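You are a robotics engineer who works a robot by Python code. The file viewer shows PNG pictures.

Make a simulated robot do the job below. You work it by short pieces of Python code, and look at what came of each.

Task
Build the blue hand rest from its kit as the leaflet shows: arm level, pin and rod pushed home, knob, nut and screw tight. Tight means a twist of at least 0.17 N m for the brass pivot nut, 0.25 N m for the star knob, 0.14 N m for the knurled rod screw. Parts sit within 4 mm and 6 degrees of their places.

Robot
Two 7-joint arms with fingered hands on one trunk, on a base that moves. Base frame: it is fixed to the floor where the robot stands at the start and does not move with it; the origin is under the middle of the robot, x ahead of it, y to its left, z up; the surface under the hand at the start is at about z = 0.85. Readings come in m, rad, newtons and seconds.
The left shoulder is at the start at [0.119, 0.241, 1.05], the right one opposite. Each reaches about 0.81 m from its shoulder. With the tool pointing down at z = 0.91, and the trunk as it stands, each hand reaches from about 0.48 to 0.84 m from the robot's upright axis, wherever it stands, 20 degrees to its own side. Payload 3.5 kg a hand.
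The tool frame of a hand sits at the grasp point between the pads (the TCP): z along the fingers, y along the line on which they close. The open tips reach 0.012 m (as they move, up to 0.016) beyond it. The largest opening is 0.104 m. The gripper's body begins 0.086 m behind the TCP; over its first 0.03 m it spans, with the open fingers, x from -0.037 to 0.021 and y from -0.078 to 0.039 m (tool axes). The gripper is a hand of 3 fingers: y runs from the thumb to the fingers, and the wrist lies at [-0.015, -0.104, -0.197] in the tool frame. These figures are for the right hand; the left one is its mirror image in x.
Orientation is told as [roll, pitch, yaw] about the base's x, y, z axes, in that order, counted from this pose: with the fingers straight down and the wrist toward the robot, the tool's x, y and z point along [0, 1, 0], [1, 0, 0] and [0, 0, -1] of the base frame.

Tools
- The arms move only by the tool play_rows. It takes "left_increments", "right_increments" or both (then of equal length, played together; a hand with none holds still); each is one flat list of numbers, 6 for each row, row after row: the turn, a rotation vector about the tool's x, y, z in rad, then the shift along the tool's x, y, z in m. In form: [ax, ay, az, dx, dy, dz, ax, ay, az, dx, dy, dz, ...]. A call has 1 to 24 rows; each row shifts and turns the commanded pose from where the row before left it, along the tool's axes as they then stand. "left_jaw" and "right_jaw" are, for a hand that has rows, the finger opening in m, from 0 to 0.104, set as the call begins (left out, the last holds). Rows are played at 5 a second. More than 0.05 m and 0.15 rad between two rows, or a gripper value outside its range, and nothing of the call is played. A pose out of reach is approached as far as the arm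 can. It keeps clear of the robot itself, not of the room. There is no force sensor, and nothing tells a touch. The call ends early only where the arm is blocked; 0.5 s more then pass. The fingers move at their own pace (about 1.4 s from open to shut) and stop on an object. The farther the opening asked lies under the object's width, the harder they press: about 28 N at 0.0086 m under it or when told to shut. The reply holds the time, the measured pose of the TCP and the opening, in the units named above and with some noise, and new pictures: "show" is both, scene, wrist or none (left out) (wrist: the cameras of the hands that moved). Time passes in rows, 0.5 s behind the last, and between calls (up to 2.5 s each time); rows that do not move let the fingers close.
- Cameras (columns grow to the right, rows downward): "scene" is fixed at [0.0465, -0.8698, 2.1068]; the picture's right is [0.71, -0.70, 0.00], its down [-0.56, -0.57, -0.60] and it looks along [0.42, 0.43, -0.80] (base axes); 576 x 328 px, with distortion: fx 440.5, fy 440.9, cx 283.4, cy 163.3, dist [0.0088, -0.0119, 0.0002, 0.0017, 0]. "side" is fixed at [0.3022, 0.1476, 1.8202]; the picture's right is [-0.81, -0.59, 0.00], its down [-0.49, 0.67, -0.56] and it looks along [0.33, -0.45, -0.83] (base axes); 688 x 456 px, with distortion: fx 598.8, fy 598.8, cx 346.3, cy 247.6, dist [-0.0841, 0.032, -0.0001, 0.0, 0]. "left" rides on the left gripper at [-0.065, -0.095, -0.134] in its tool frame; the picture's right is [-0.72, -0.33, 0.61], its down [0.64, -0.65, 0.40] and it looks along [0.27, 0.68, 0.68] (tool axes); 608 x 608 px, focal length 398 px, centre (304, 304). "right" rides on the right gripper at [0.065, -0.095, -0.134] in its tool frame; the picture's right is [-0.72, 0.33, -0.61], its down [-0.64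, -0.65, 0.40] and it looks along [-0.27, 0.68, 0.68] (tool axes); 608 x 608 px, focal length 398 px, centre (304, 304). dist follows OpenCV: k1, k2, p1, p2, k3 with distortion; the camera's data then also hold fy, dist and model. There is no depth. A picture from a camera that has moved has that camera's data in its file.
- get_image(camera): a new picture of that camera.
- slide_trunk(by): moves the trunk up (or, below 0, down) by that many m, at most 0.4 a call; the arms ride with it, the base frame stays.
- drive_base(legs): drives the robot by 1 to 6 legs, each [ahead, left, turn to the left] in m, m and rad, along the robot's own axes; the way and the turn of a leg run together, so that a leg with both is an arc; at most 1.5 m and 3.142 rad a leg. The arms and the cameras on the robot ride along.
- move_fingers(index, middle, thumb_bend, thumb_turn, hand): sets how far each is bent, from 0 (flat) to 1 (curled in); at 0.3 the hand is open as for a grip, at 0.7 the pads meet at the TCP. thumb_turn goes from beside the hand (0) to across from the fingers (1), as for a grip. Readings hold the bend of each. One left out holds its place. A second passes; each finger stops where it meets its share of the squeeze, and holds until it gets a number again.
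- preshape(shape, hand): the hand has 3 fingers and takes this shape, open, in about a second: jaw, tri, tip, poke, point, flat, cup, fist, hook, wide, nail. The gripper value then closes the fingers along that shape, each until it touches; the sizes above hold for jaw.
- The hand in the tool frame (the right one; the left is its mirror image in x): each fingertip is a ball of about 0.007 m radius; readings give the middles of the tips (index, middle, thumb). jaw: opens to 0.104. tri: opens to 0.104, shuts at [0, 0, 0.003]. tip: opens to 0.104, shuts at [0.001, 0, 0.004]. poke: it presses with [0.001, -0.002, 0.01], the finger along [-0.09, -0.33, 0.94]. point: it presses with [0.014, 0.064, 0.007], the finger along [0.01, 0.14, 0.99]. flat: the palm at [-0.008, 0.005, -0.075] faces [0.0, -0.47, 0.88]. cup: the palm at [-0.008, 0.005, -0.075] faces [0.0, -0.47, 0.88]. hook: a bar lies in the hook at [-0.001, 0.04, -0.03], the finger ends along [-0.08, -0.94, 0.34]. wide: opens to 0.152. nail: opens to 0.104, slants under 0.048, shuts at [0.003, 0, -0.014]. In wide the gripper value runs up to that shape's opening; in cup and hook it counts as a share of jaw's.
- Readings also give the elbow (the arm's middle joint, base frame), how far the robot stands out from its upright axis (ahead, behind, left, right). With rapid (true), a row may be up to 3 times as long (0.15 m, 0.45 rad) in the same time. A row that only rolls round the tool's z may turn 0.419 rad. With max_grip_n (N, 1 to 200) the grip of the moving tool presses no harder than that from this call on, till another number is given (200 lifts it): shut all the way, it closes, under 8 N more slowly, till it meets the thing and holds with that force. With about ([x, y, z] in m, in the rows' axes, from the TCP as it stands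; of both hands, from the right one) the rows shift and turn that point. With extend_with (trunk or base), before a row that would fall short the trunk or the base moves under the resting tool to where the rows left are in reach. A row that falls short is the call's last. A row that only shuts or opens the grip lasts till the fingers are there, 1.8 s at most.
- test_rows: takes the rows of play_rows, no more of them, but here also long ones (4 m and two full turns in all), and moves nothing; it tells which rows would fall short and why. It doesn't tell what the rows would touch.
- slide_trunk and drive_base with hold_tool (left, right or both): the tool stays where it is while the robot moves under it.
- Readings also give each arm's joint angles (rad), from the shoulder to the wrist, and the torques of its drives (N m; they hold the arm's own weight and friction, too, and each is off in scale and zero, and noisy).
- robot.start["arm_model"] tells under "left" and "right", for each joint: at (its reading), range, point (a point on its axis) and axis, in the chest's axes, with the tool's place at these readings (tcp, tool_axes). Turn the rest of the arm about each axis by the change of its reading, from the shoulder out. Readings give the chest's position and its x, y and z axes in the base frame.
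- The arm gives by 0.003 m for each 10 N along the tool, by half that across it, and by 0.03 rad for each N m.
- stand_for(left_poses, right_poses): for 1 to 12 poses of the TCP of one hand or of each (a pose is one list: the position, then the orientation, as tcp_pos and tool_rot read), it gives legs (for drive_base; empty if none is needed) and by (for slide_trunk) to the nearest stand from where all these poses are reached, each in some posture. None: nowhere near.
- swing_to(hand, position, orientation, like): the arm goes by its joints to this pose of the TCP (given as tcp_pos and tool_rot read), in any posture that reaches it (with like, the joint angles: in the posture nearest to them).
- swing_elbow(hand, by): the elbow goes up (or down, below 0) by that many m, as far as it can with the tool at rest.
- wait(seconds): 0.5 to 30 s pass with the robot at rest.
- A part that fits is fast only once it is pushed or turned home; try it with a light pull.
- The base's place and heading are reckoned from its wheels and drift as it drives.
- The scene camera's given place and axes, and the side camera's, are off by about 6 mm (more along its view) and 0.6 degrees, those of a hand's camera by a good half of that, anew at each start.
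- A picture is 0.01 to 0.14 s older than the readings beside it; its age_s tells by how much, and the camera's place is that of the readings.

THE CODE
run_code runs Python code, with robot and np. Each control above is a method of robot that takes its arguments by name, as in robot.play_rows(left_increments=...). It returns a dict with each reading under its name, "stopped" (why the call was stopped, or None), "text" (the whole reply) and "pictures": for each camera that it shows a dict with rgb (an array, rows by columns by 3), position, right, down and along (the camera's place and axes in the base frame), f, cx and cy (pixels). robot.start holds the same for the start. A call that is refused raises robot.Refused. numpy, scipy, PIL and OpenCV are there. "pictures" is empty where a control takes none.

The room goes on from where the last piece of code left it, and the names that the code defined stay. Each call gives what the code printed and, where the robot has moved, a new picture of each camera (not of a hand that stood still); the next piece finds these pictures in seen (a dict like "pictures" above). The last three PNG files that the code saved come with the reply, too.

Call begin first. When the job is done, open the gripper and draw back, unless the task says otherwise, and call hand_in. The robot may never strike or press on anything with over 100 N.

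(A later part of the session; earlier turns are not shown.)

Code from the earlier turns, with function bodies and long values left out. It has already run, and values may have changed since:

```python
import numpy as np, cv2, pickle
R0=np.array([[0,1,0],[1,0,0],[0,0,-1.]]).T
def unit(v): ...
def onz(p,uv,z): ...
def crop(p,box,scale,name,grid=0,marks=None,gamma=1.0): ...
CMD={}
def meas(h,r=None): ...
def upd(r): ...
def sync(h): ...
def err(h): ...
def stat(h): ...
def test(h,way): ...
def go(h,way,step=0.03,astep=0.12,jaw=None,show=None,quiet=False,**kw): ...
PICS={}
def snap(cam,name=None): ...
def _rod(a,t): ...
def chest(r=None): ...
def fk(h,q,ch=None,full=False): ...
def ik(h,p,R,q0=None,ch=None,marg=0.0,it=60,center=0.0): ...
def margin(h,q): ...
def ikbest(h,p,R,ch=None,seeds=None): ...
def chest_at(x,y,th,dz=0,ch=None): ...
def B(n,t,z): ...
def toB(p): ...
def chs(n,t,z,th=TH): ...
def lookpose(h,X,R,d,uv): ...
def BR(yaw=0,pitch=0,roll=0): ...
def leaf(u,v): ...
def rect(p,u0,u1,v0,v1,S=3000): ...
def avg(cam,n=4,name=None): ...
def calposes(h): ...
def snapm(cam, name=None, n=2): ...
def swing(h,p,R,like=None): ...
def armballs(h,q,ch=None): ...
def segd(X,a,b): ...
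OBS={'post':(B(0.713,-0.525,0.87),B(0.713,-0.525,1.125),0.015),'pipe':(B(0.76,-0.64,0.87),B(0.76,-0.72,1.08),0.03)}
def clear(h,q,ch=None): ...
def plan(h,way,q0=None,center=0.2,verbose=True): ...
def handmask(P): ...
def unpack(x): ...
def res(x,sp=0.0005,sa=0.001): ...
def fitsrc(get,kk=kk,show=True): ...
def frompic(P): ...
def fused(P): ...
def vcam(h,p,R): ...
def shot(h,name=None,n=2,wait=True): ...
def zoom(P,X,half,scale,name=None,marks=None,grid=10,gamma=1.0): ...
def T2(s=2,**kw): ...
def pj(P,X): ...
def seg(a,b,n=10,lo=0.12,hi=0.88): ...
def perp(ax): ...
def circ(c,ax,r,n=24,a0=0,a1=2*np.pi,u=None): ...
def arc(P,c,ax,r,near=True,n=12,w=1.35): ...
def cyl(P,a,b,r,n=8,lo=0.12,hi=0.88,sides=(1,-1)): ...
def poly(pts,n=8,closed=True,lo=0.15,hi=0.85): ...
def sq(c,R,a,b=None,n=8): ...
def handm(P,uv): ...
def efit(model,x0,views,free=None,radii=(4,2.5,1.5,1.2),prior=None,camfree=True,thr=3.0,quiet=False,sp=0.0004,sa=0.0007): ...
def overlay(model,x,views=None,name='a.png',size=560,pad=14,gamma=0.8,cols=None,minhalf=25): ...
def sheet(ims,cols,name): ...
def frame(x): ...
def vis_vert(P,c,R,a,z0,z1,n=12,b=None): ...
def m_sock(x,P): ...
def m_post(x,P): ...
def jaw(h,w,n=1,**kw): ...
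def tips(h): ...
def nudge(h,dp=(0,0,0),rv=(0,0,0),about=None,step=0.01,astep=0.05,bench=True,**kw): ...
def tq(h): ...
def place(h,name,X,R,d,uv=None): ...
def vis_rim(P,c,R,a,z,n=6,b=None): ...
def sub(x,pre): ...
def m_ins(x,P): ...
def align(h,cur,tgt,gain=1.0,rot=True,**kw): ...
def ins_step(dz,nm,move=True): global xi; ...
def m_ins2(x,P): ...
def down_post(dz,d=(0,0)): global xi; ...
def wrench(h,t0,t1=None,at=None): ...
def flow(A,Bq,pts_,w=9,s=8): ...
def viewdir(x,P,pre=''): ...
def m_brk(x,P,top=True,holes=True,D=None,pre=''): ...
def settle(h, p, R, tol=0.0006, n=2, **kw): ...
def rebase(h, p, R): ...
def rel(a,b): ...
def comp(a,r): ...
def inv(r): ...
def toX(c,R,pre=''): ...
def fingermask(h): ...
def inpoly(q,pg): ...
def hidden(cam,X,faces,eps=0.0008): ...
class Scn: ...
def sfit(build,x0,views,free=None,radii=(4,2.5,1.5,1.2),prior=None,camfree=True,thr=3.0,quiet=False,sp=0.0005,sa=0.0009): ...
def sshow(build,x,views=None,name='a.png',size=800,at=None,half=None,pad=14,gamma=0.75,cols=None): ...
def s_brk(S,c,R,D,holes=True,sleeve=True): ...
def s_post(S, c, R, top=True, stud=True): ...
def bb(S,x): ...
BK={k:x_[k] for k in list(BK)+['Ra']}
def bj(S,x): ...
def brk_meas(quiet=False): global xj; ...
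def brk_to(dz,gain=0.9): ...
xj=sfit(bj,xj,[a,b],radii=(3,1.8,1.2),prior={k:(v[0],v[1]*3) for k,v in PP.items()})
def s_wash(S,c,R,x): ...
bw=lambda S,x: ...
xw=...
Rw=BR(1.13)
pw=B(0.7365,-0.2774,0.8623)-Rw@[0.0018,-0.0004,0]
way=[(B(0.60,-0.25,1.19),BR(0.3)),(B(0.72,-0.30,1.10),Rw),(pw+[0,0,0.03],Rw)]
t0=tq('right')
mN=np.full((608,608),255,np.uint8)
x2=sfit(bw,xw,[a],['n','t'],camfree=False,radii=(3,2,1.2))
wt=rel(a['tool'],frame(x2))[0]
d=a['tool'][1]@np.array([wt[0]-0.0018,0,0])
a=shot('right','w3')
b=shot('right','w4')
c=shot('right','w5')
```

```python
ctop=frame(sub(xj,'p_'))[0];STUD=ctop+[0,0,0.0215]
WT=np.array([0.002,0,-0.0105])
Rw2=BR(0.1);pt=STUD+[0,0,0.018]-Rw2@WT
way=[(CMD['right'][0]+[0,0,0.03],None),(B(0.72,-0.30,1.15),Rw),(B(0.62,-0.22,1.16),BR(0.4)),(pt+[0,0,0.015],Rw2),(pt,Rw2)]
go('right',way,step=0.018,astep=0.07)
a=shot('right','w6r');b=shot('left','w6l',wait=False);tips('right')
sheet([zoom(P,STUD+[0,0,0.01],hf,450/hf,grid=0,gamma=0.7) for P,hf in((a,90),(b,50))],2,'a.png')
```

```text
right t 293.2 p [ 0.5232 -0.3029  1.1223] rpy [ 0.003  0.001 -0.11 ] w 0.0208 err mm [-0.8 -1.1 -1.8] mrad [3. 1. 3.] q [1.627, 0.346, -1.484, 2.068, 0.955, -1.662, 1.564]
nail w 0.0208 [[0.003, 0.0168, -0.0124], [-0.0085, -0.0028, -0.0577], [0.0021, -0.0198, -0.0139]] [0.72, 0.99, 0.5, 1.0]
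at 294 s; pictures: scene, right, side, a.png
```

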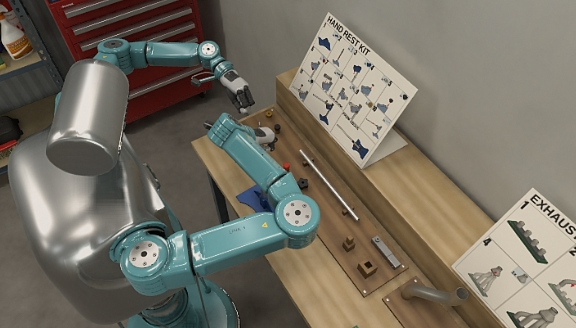

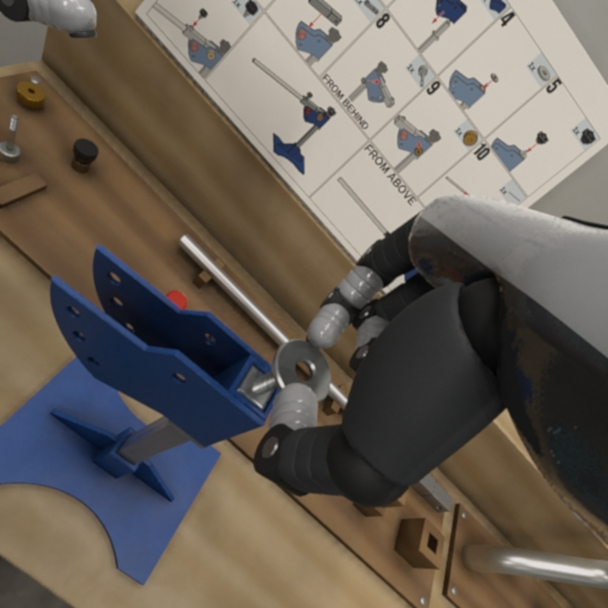

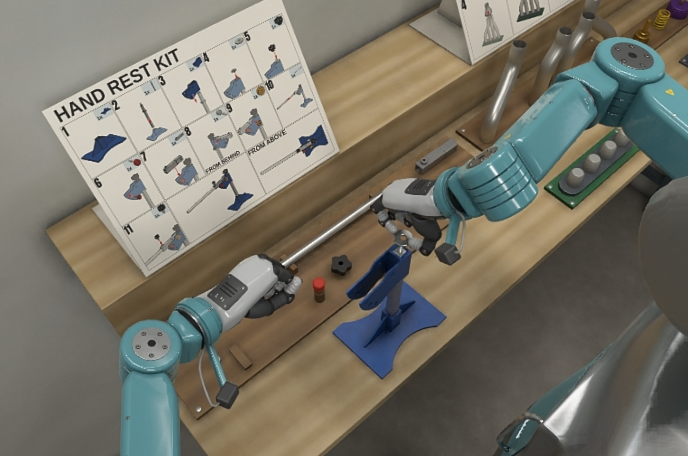

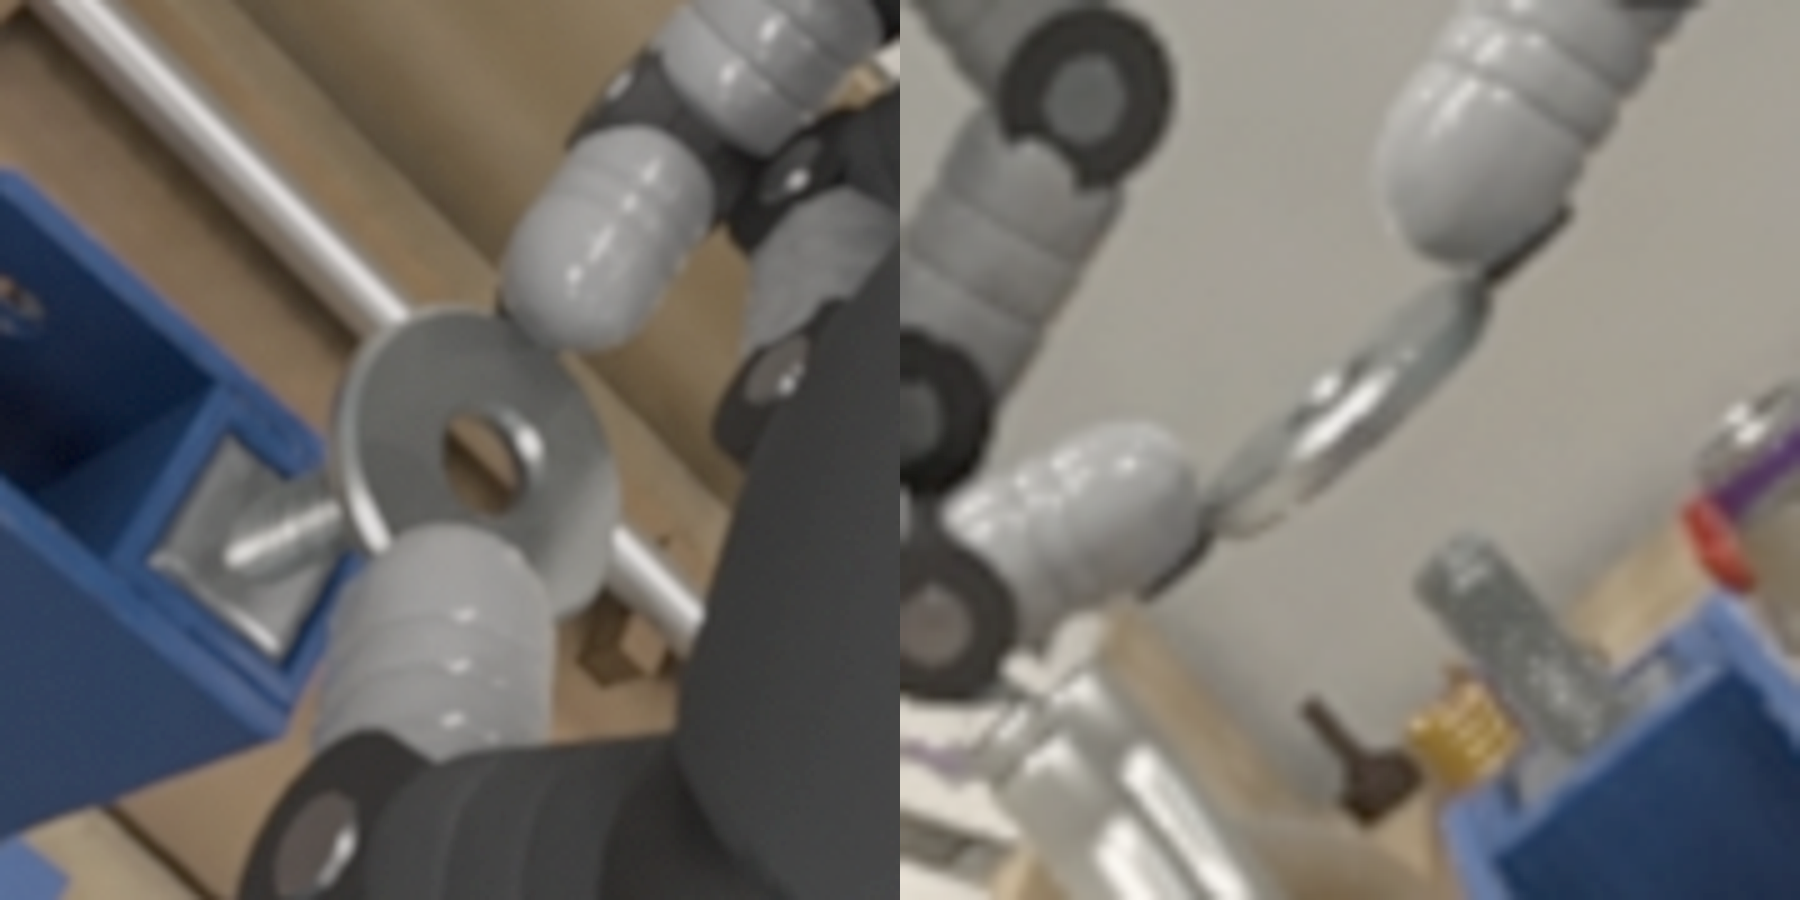

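```python
XA={k:xj[k] for k in('n','t','z','yaw','rx','ry')}
def s_asm(S,x,pre='a_'):
    c,R=frame(sub(x,pre));s_brk(S,c,R,BK);s_post(S,c-R[:,2]*0.0015,R);return c,R
def apri(sp=0.0005,sa=0.002): return {'a_'+k:(v,sp if k in 'ntz' else sa) for k,v in XA.items()}
def ax0(): return {'a_'+k:v for k,v in XA.items()}
mN=np.full((608,608),255,np.uint8);cv2.fillPoly(mN,[np.array([[252,470],[266,425],[272,390],[300,380],[318,392],[320,425],[345,425],[345,370],[305,335],[330,300],[430,190],[608,205],[608,545],[500,405],[380,508],[290,495]],np.int32)],0)
def bwa(S,x):
    s_asm(S,x);c,R=frame(x);ax=R[:,2];S.cyl(c-ax*0.003,c,0.0131,0,36);S.hole(c,ax,0.0043,0.003,20)
def wash_meas(a=None,b=None):
    global xw,WG
    if a is None: a=shot('right','w6r');b=shot('left','w6l',wait=False)
    a['mask']=mN
    xw=dict(toX(*comp(a['tool'],WG)),**ax0())
    xw=sfit(bwa,xw,[a,b],[k for k in xw if k!='yaw'],radii=(3,2,1.2),prior=dict(apri(),rx=(xw['rx'],0.05),ry=(xw['ry'],0.05)),quiet=True)
    c,R=frame(xw);ac,aR=frame(sub(xw,'a_'));o=aR.T@(c-ac)-[0,0,0.020];WG=rel(a['tool'],(c,R))
    print('washer top - stud top',(o*1000).round(2),'tilt',np.round([xw['rx'],xw['ry']],3),'in tool',(WG[0]*1000).round(1));return o
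WG=(WT,R0.T)
o=wash_meas(a,b)
sshow(bwa,xw,size=800,at=STUD+[0,0,0.005],half=0.03)
```

```text
washer top - stud top [-1.47 -2.51 15.83] tilt [0.05  0.021] in tool [ 0.4 -0.2 -9.9]
at 294 s; pictures: a.png
```

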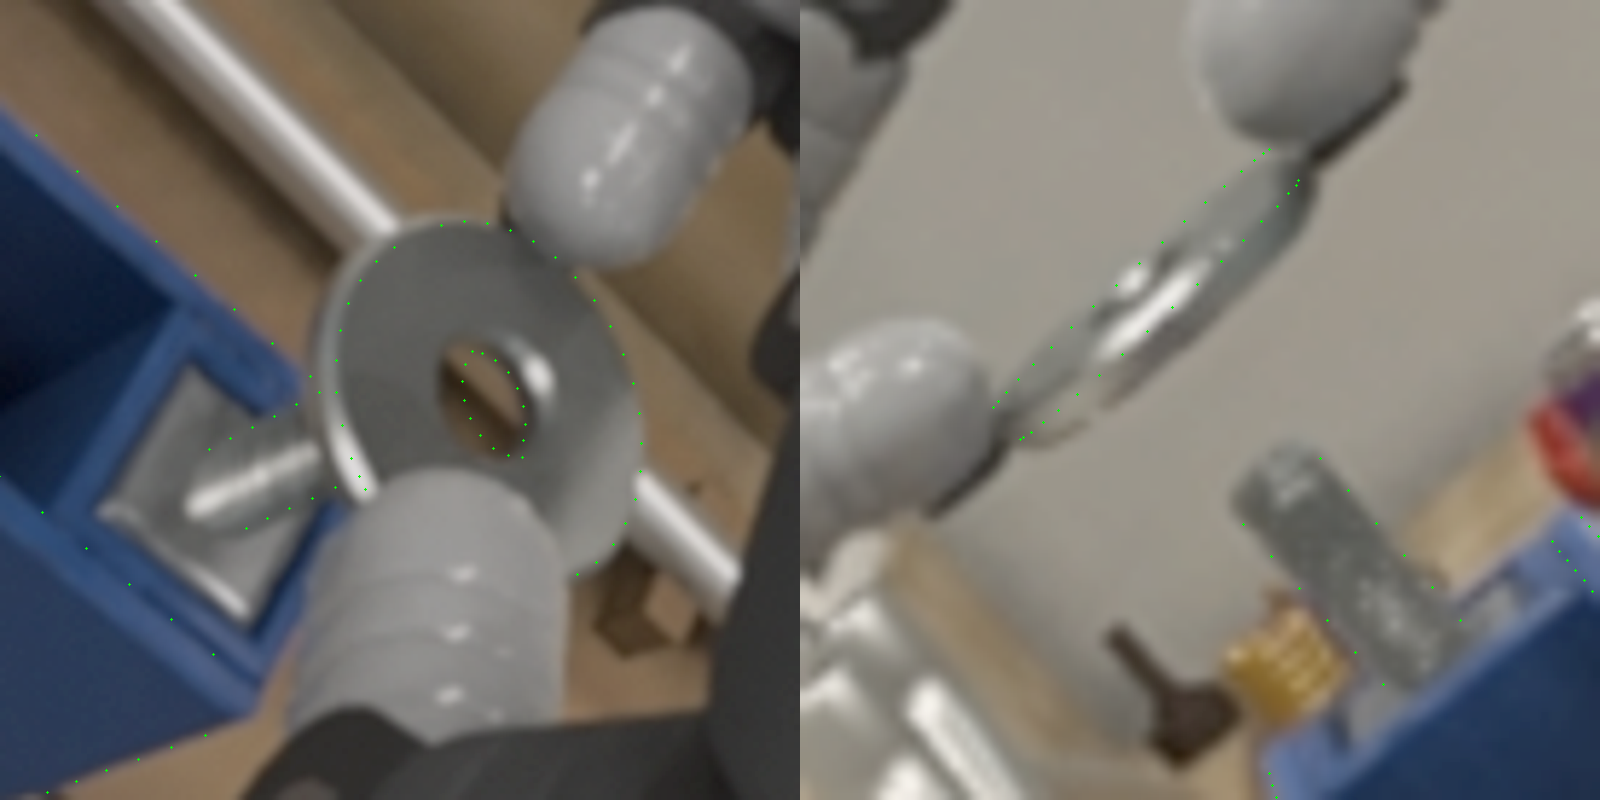

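```python
def bwa(S,x):
    s_asm(S,x);c,R=frame(x);ax=R[:,2];h=x.get('h',WH);S.cyl(c-ax*h,c,x.get('r',0.0131),0,36);S.hole(c,ax,x.get('ri',WRI),h,20)
WH=0.0027;WRI=0.0045
xw=dict(toX(*comp(a['tool'],(np.array([0.0014,-0.0008,-0.0084]),R0.T))),h=0.0027,r=0.0131,ri=0.0045,**ax0())
xw=sfit(bwa,xw,[a,b],[k for k in xw if k!='yaw'],radii=(2,1.5,1.2),prior=dict(apri(),rx=(0,0.05),ry=(0,0.05)))
WG=rel(a['tool'],frame(xw));print(WG[0]);WH=xw['h'];WRI=xw['ri']
sshow(bwa,xw,size=800,at=STUD+[0,0,0.005],half=0.03)
```

```text
fit n=0.5746(0.3) t=-0.1838(0.3) z=1.1318(0.3) rx=-0.0486(11.6) ry=0.0016(6.8) h=0.0038(0.3) r=0.0129(0.1) ri=0.0049(0.1) a_n=0.5758(0.3) a_t=-0.1818(0.3) a_z=1.0966(0.3) a_yaw=0.0531(0.8) a_rx=-0.0021(1.0) a_ry=-0.0006(0.8) | used [232, 218] of [268, 225] rms 0.23
[ 0.0009  0.     -0.0092]
at 294 s; pictures: a.png
```

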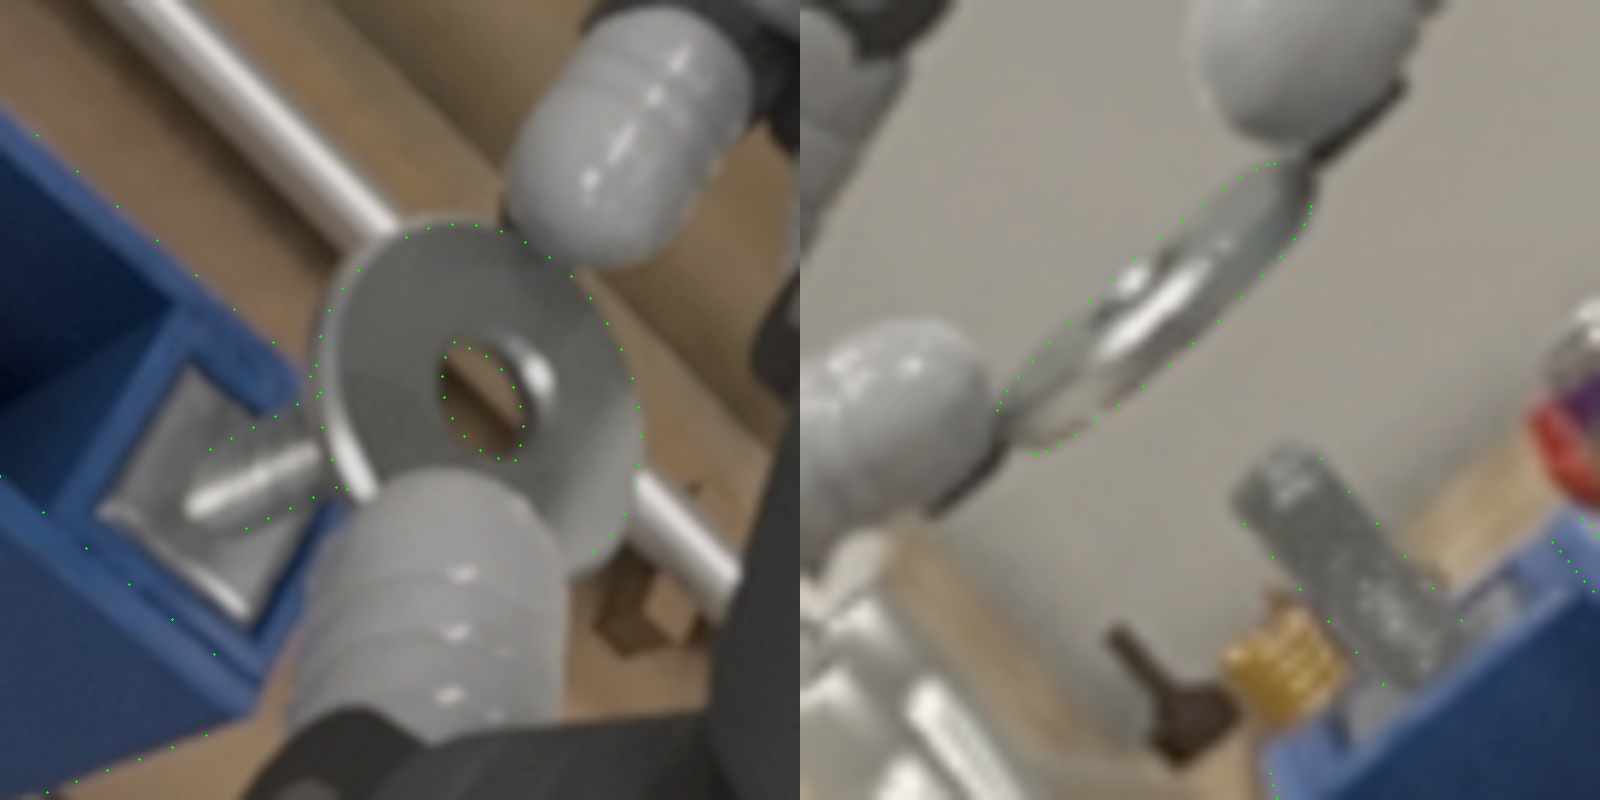

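```python
WH=0.0034;WRI=0.0047
def wash_to(dz,o,g=0.9):
    nudge('right',frame(XA)[1]@np.array([-o[0]*g,-o[1]*g,dz-o[2]]),bench=False,step=0.003,quiet=True);return wash_meas()
o=wash_meas(a,b)
o=wash_to(0.008,o)
for k in range(4):
    o=wash_to(0.0052,o,0.7)
    if np.hypot(o[0],o[1])<0.0004: break
sshow(bwa,xw,size=800,at=STUD+[0,0,0.003],half=0.03)
```

```text
washer top - stud top [-1.26 -2.17 14.9 ] tilt [-0.06   0.002] in tool [ 0.7  0.1 -8.9]
washer top - stud top [-0.07 -1.15  7.58] tilt [-0.059 -0.001] in tool [ 0.4 -0.  -9. ]
washer top - stud top [ 0.57 -0.12  6.29] tilt [-0.067  0.009] in tool [ 1.3  0.1 -9.2]
washer top - stud top [0.27 0.69 5.16] tilt [-0.067  0.042] in tool [ 1.2 -0.  -9.2]
washer top - stud top [ 0.36 -0.75  5.2 ] tilt [-0.065  0.038] in tool [ 1.2  0.5 -9.2]
washer top - stud top [-0.47  0.13  4.17] tilt [-0.056  0.047] in tool [ 1.1  0.6 -9.3]
at 299 s; pictures: scene, right, side, a.png
```

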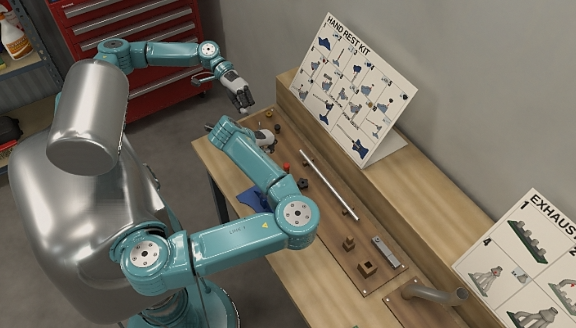

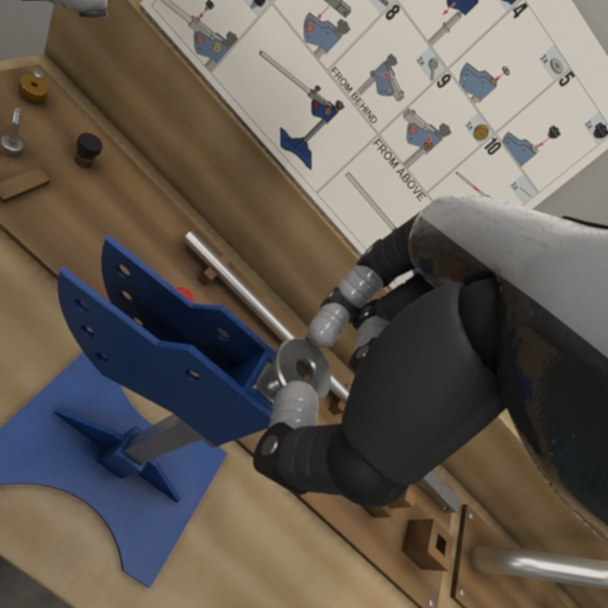

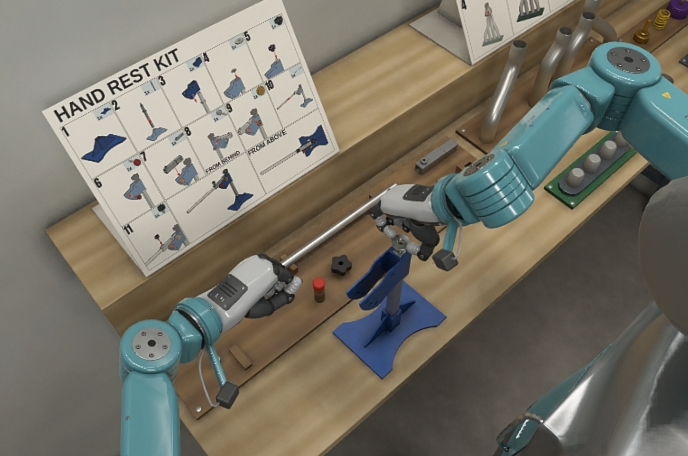

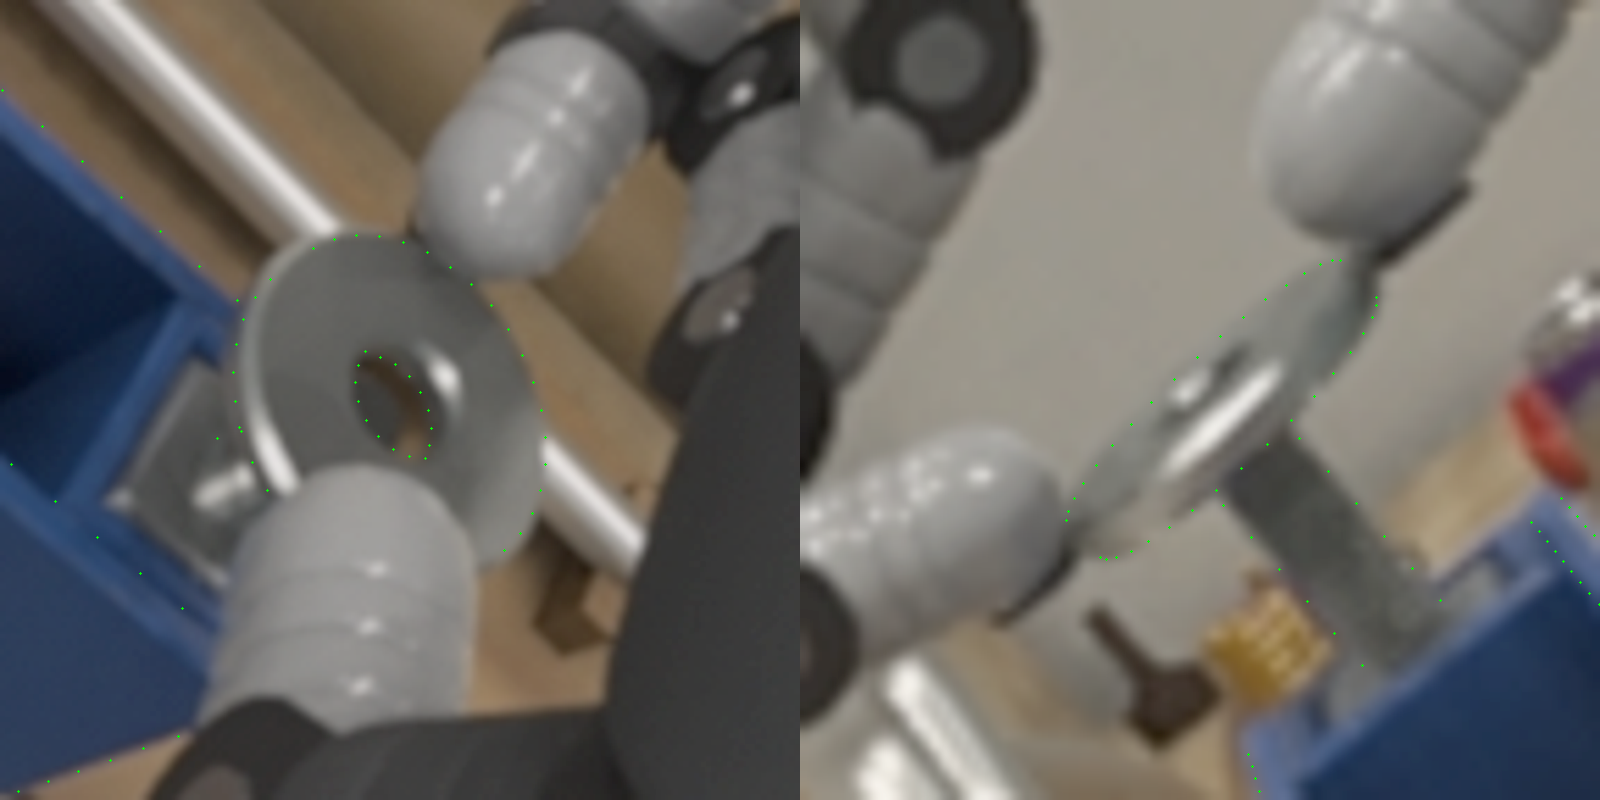

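```python
nudge('right',(0.0002,0,-0.0025),step=0.0013,quiet=True);o=wash_meas()
if np.hypot(o[0],o[1])<0.001:
    o=wash_to(-0.002,o,0.5)
tips('right')
sshow(bwa,xw,size=800,at=STUD+[0,0,0.0],half=0.03)
```

```text
washer top - stud top [-0.36  0.21  3.06] tilt [-0.056  0.039] in tool [ 1.1  0.  -9.1]
washer top - stud top [-0.87 -0.21 -1.98] tilt [-0.041  0.034] in tool [ 1.  -0.1 -9.8]
nail w 0.0212 [[0.0026, 0.0185, -0.0136], [-0.0085, -0.0028, -0.0577], [0.0014, -0.0208, -0.0131]] [0.72, 0.99, 0.5, 1.0]
at 302 s; pictures: scene, right, side, a.png
```

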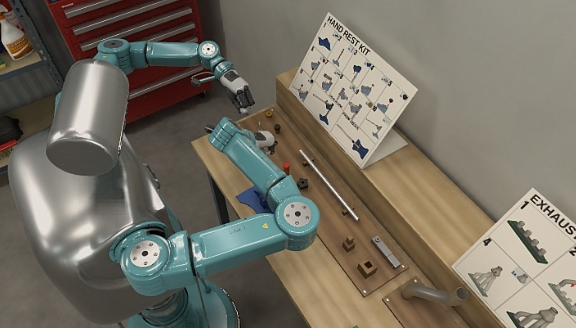

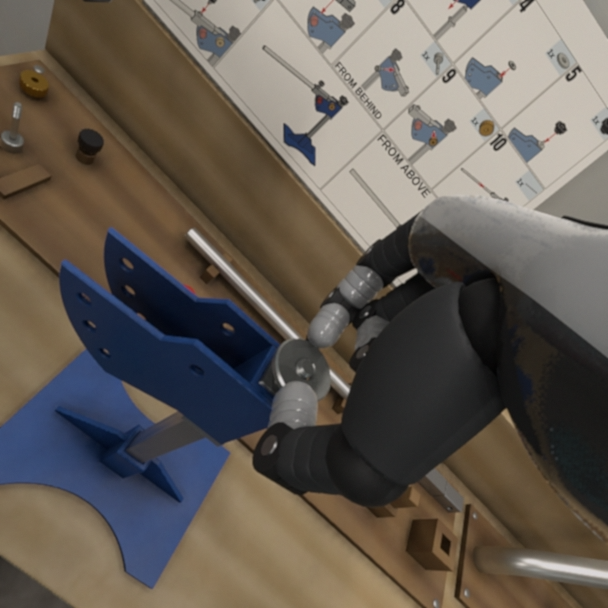

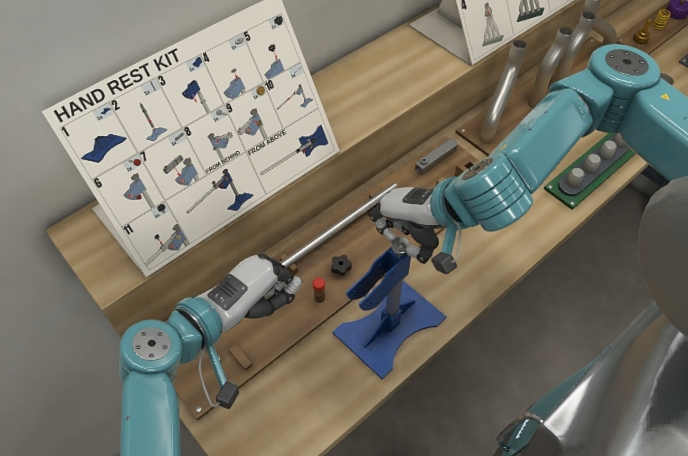

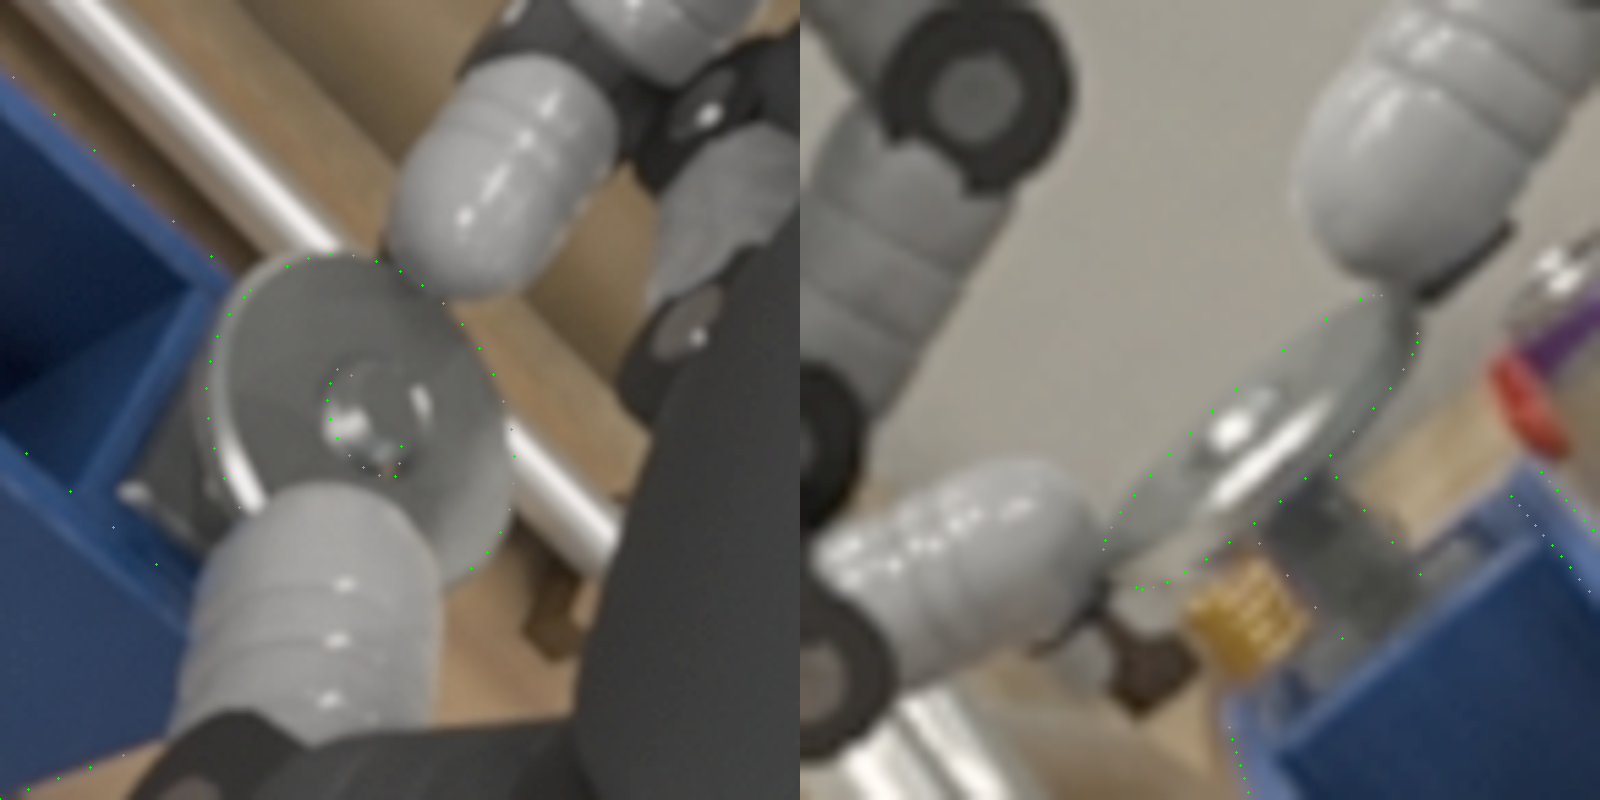

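```python
o=wash_to(-0.008,o,0.8)
o=wash_to(-0.0155,o,0.6)
jaw('right',0.036,5)
nudge('right',(0,0,0.04),step=0.01)
a=shot('right','w7r');b=shot('left','w7l',wait=False)
sheet([zoom(P,STUD+[0,0,-0.015],hf,400/hf,grid=0,gamma=0.7) for P,hf in((a,60),(b,45))],2,'a.png')
```

```text
washer top - stud top [-0.1  -0.26 -8.13] tilt [-0.038  0.049] in tool [ 1.  -0.1 -9.6]
washer top - stud top [ -1.01   0.65 -14.52] tilt [-0.008  0.113] in tool [  1.7  -1.1 -10.4]
right t 307.6 p [ 0.5249 -0.2985  1.1328] rpy [ 0.004  0.001 -0.11 ] w 0.0357 err mm [-1.1  0.5 -0. ] mrad [4. 1. 3.] q [1.628, 0.333, -1.452, 2.053, 0.969, -1.681, 1.545]
at 308 s; pictures: scene, right, side, a.png
```

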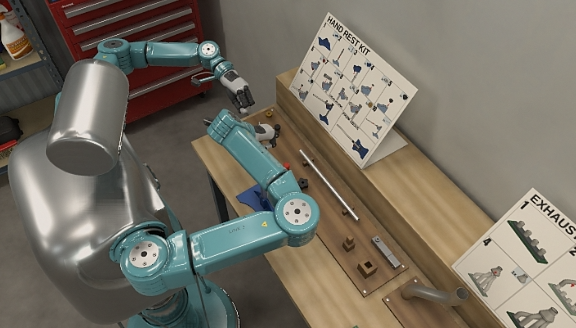

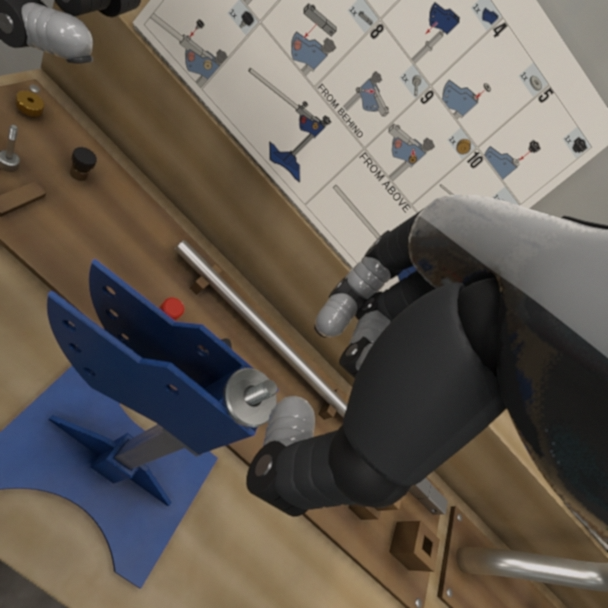

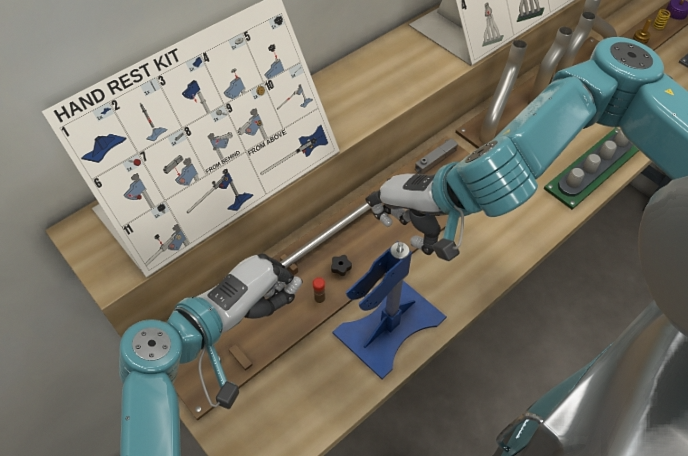

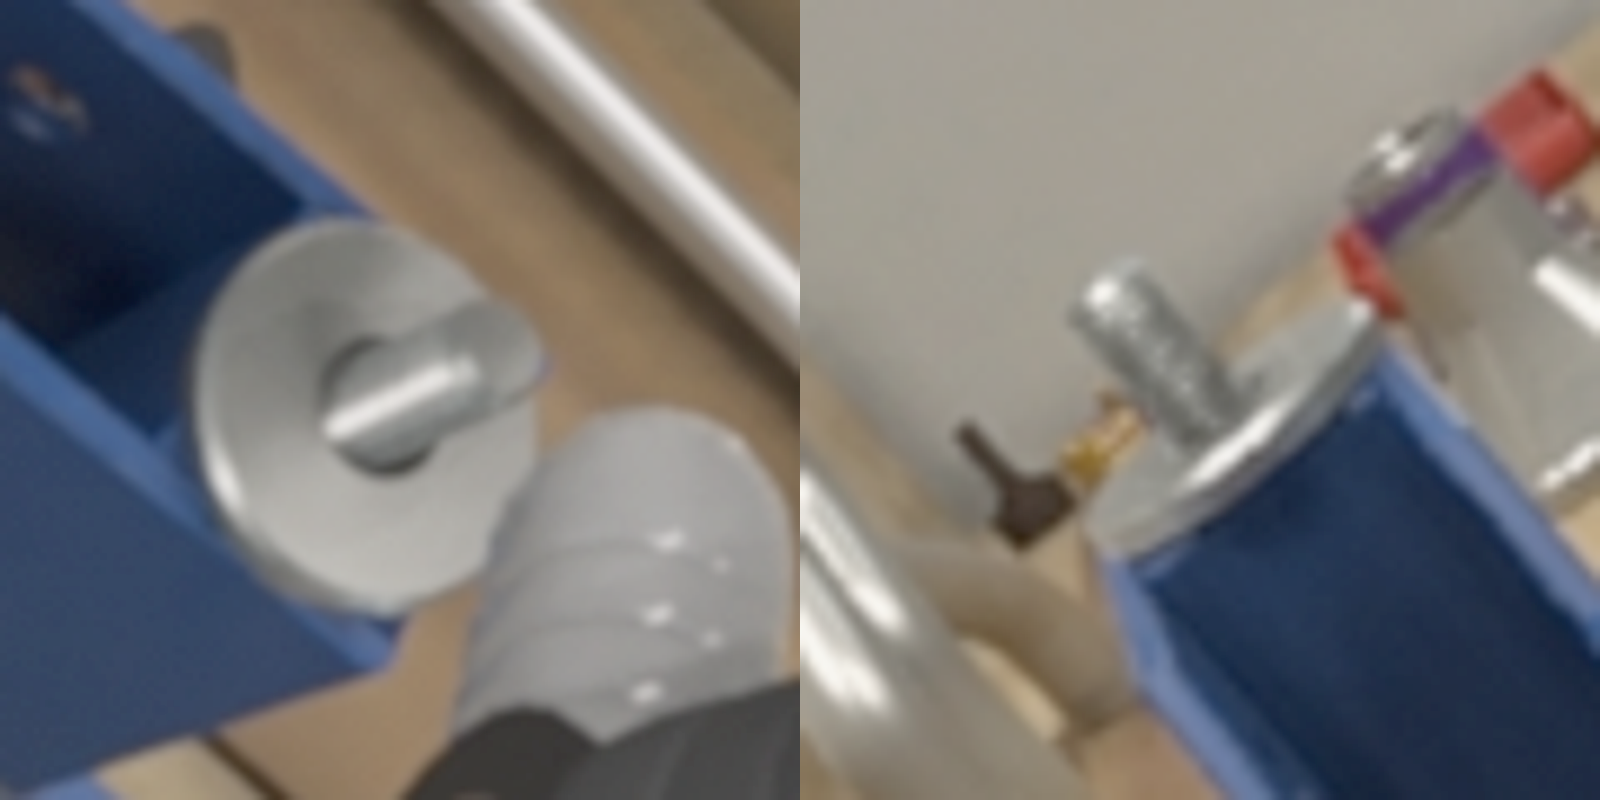

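```python
def star(x,m=40):
    t=np.arange(m)*2*np.pi/m;r=x['r0']+x['r1']*np.cos(5*t)+x['r2']*np.cos(10*t);return np.c_[r*np.cos(t),r*np.sin(t)]
def s_knob(S,c,R,x,hub=True):
    S.prism(c,R[:,0],R[:,1],R[:,2],star(x),-x['h'],0,1,0)
    if hub: S.cyl(c-R[:,2]*x['H'],c-R[:,2]*x['h'],x['rh'],3,16,caps=(1,0))
    S.add(circ(c,R[:,2],x['ri'],12),S.vis and unit(S.cam-c)@R[:,2]>0.4)
P=PICS['w2']
L=np.array([toB(onz(P,uv,0.8876)) for uv in[(270,137),(303,145),(330,187),(312,207),(272,182)]]);cc=L.mean(0);print(cc,np.hypot(*(L-cc)[:,:2].T),np.degrees(np.arctan2((L-cc)[:,1],(L-cc)[:,0]))%72)
ph=np.angle(np.exp(5j*np.arctan2((L-cc)[:,1],(L-cc)[:,0])).mean())/5
bk=lambda S,x:s_knob(S,*frame(x),x)
xk=sfit(bk,dict(n=cc[0],t=cc[1],z=0.8876,yaw=ph,r0=0.017,r1=0.002,r2=0.0,h=0.014,H=0.0253,rh=0.009,ri=0.004),['w1','w2','w5','b1','b3','j2l','i1l','p10'],radii=(3,2,1.2),prior={'H':(0.0253,0.0006),'rh':(0.009,0.002)})
sshow(bk,xk,size=450,cols=4,gamma=0.5,pad=16)
```

```text
[ 0.7183 -0.1953  0.8876] [0.0191 0.0202 0.0192 0.0189 0.0209] [ 1.09    9.5674  6.6454  5.0282 12.9289]
fit n=0.7186(0.3) t=-0.1930(0.3) z=0.8859(0.3) yaw=0.1153(4.0) r0=0.0176(0.1) r1=0.0025(0.0) r2=0.0000(0.1) h=0.0136(0.1) H=0.0237(0.3) rh=0.0091(0.3) ri=0.0039(0.0) | used [51, 51, 52, 25, 48, 19, 35, 51] of [52, 54, 53, 51, 57, 56, 61, 59] rms 0.22
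at 308 s; pictures: a.png
```

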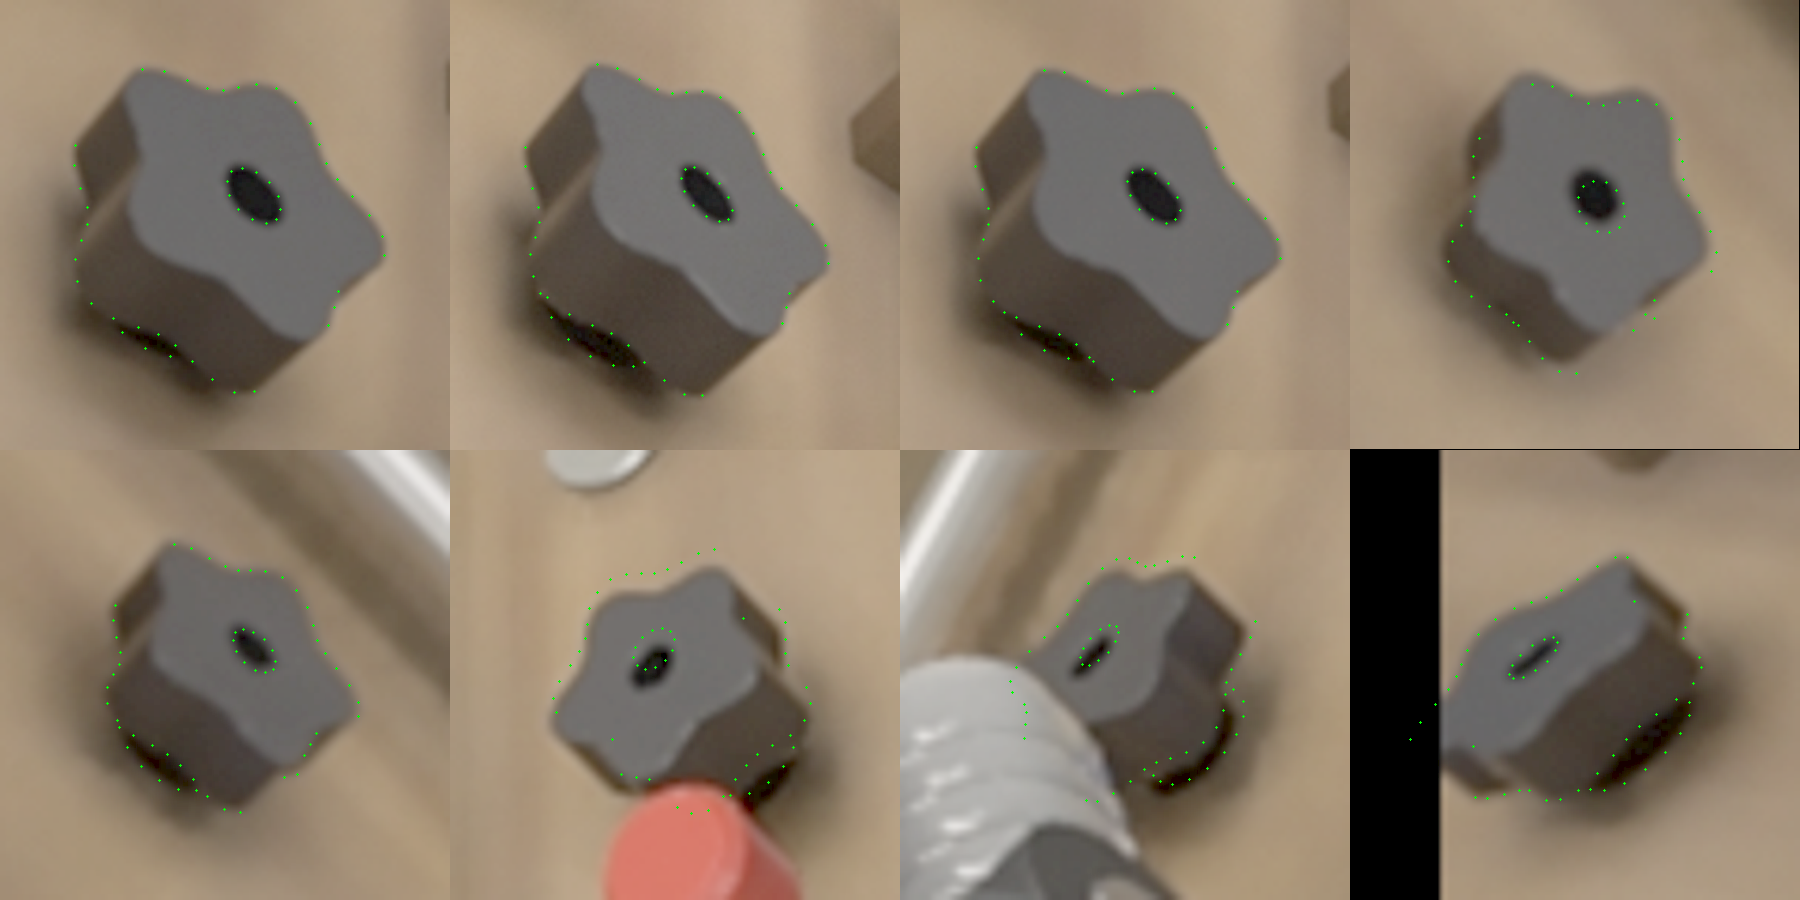

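```python
xk.update(n=0.7178,t=-0.1908,z=0.8848,H=0.0225)
xk=sfit(bk,xk,['w1','w2','w5','b1','b3','j2l','i1l','p10'],radii=(3,2,1.2),prior={'H':(0.0225,0.001),'rh':(0.009,0.002)})
sshow(bk,xk,size=450,cols=4,gamma=0.5,pad=16)
```

```text
fit n=0.7195(0.3) t=-0.1917(0.3) z=0.8849(0.3) yaw=0.1162(3.4) r0=0.0177(0.1) r1=0.0025(0.0) r2=0.0000(0.1) h=0.0138(0.1) H=0.0233(0.2) rh=0.0097(0.2) ri=0.0039(0.0) | used [51, 52, 51, 49, 56, 53, 53, 50] of [52, 54, 52, 51, 57, 57, 61, 59] rms 0.19
at 308 s; pictures: a.png
```

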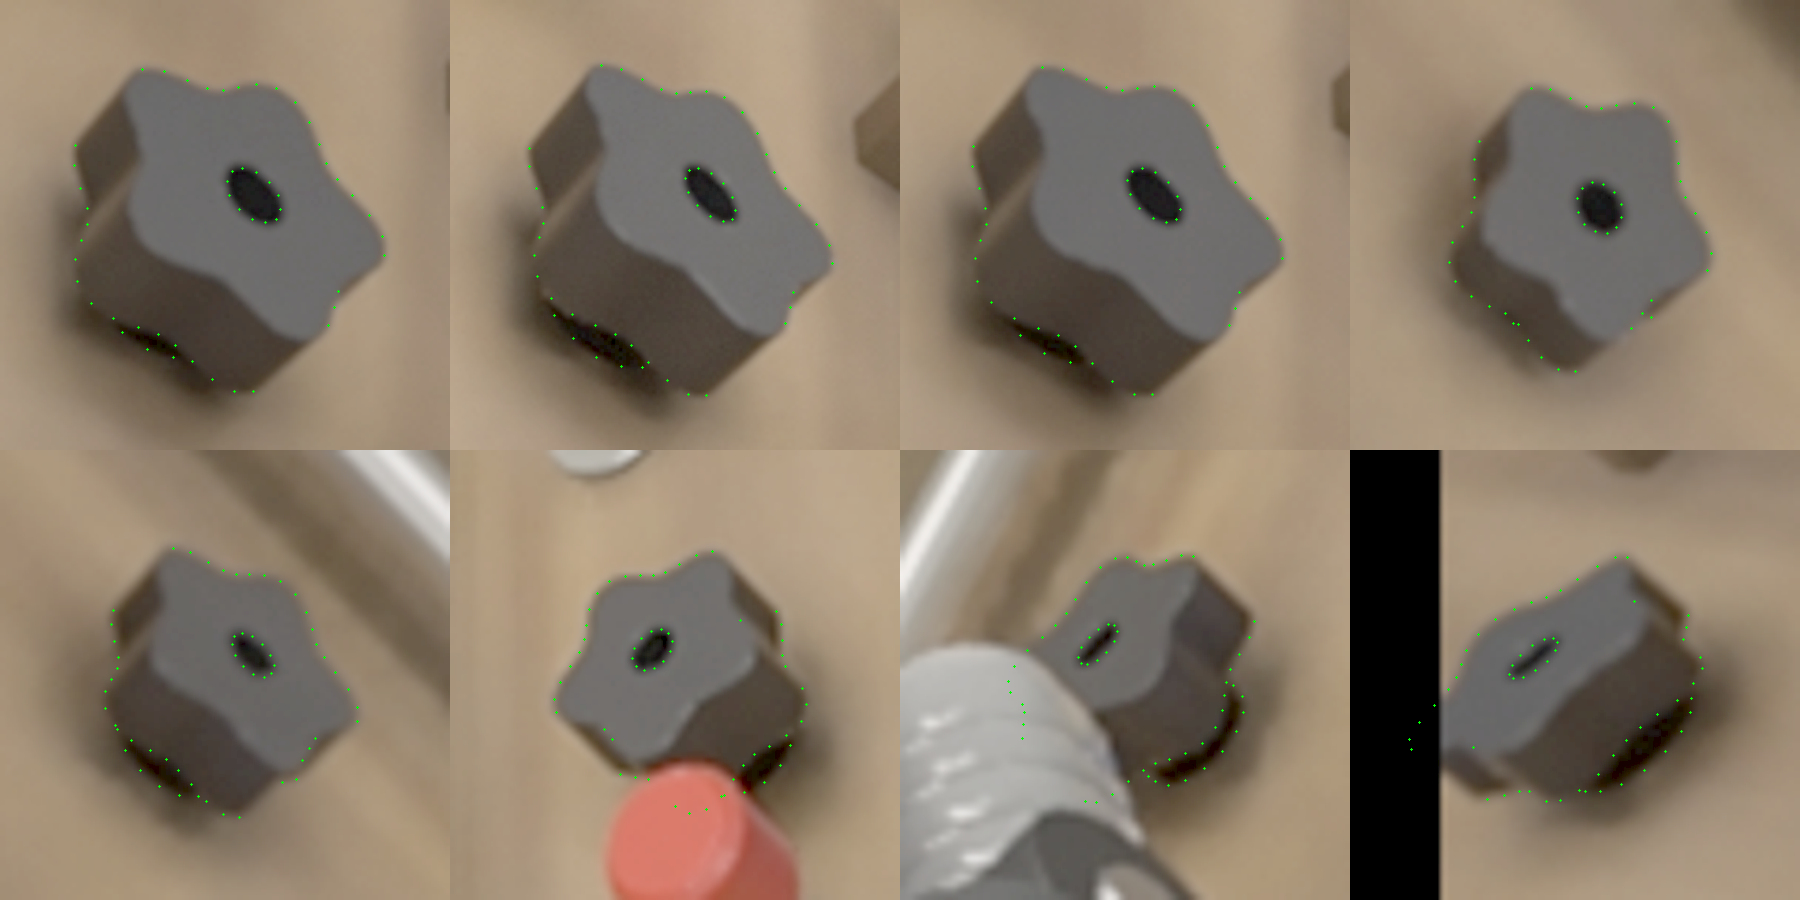

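```python
KN={k:xk[k] for k in('r0','r1','r2','h','H','rh','ri')}
def bp(S,x):
    c,R=frame(x);ax=R[:,2];S.cyl(c-ax*x['h'],c,x['r'],5,24);S.cyl(c-ax*(x['h']+0.012),c-ax*x['h'],x['rs'],4,0,trim=(0.3,0.9))
    c2=B(x['tn'],x['tt'],x['tz']);S.cyl(c2*[1,1,0]+[0,0,0.8623],c2,x['tr'],6,0)
xq=sfit(bp,dict(n=0.7000,t=-0.122,z=0.9195,rx=0,ry=0,h=0.013,r=0.0105,rs=0.003,tn=0.7,tt=-0.122,tz=0.894,tr=0.0085),['w1','w5','b1','b2','b3','j2l','j1l','i6r'],radii=(5,3,2,1.2),prior={'tz':(0.894,0.001)})
sshow(bp,xq,size=450,cols=4,gamma=0.6,pad=10)
q=None
for yaw in np.arange(2.6,-2.1,-0.4):
    m,q=ikbest('right',STUD+[0,0,0.005],BR(yaw),seeds=[[1.6,0.4,-1.4,1.8,1,-1.5,1]]+([q] if q is not None else []));print(round(yaw,1),round(m,2),q.round(2))
```

```text
fit n=0.6997(0.3) t=-0.1218(0.3) z=0.9173(0.3) rx=0.0488(8.2) ry=-0.0149(6.1) h=0.0130(0.1) r=0.0105(0.0) rs=0.0028(0.1) tn=0.6998(0.3) tt=-0.1214(0.3) tz=0.8940(1.0) tr=0.0097(0.0) | used [50, 48, 46, 46, 45, 46, 48, 46] of [50, 50, 46, 46, 48, 48, 48, 46] rms 0.22
2.6 0.3 [ 1.58  0.17 -1.39  1.16  2.1  -1.71 -1.53]
2.2 0.5 [ 1.5   0.31 -1.28  1.39  1.98 -1.51 -1.11]
1.8 0.69 [ 1.45  0.43 -1.24  1.62  1.8  -1.31 -0.66]
1.4 0.69 [ 1.46  0.52 -1.27  1.83  1.55 -1.17 -0.14]
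1.0 0.53 [ 1.52  0.54 -1.36  1.99  1.26 -1.16  0.46]
0.6 0.44 [ 1.63  0.5  -1.49  2.08  1.06 -1.29  1.04]
0.2 0.44 [ 1.8   0.37 -1.66  2.08  1.05 -1.44  1.56]
-0.2 0.46 [ 1.96  0.21 -1.8   1.99  1.2  -1.55  2.  ]
-0.6 0.38 [ 2.06  0.04 -1.9   1.83  1.44 -1.62  2.33]
-1.0 0.31 [ 2.1  -0.09 -1.97  1.62  1.69 -1.69  2.56]
-1.4 0.21 [ 2.1  -0.19 -2.04  1.39  1.93 -1.76  2.77]
-1.8 0.03 [ 2.06 -0.25 -2.11  1.16  2.13 -1.85  2.98]
at 308 s; pictures: a.png
```

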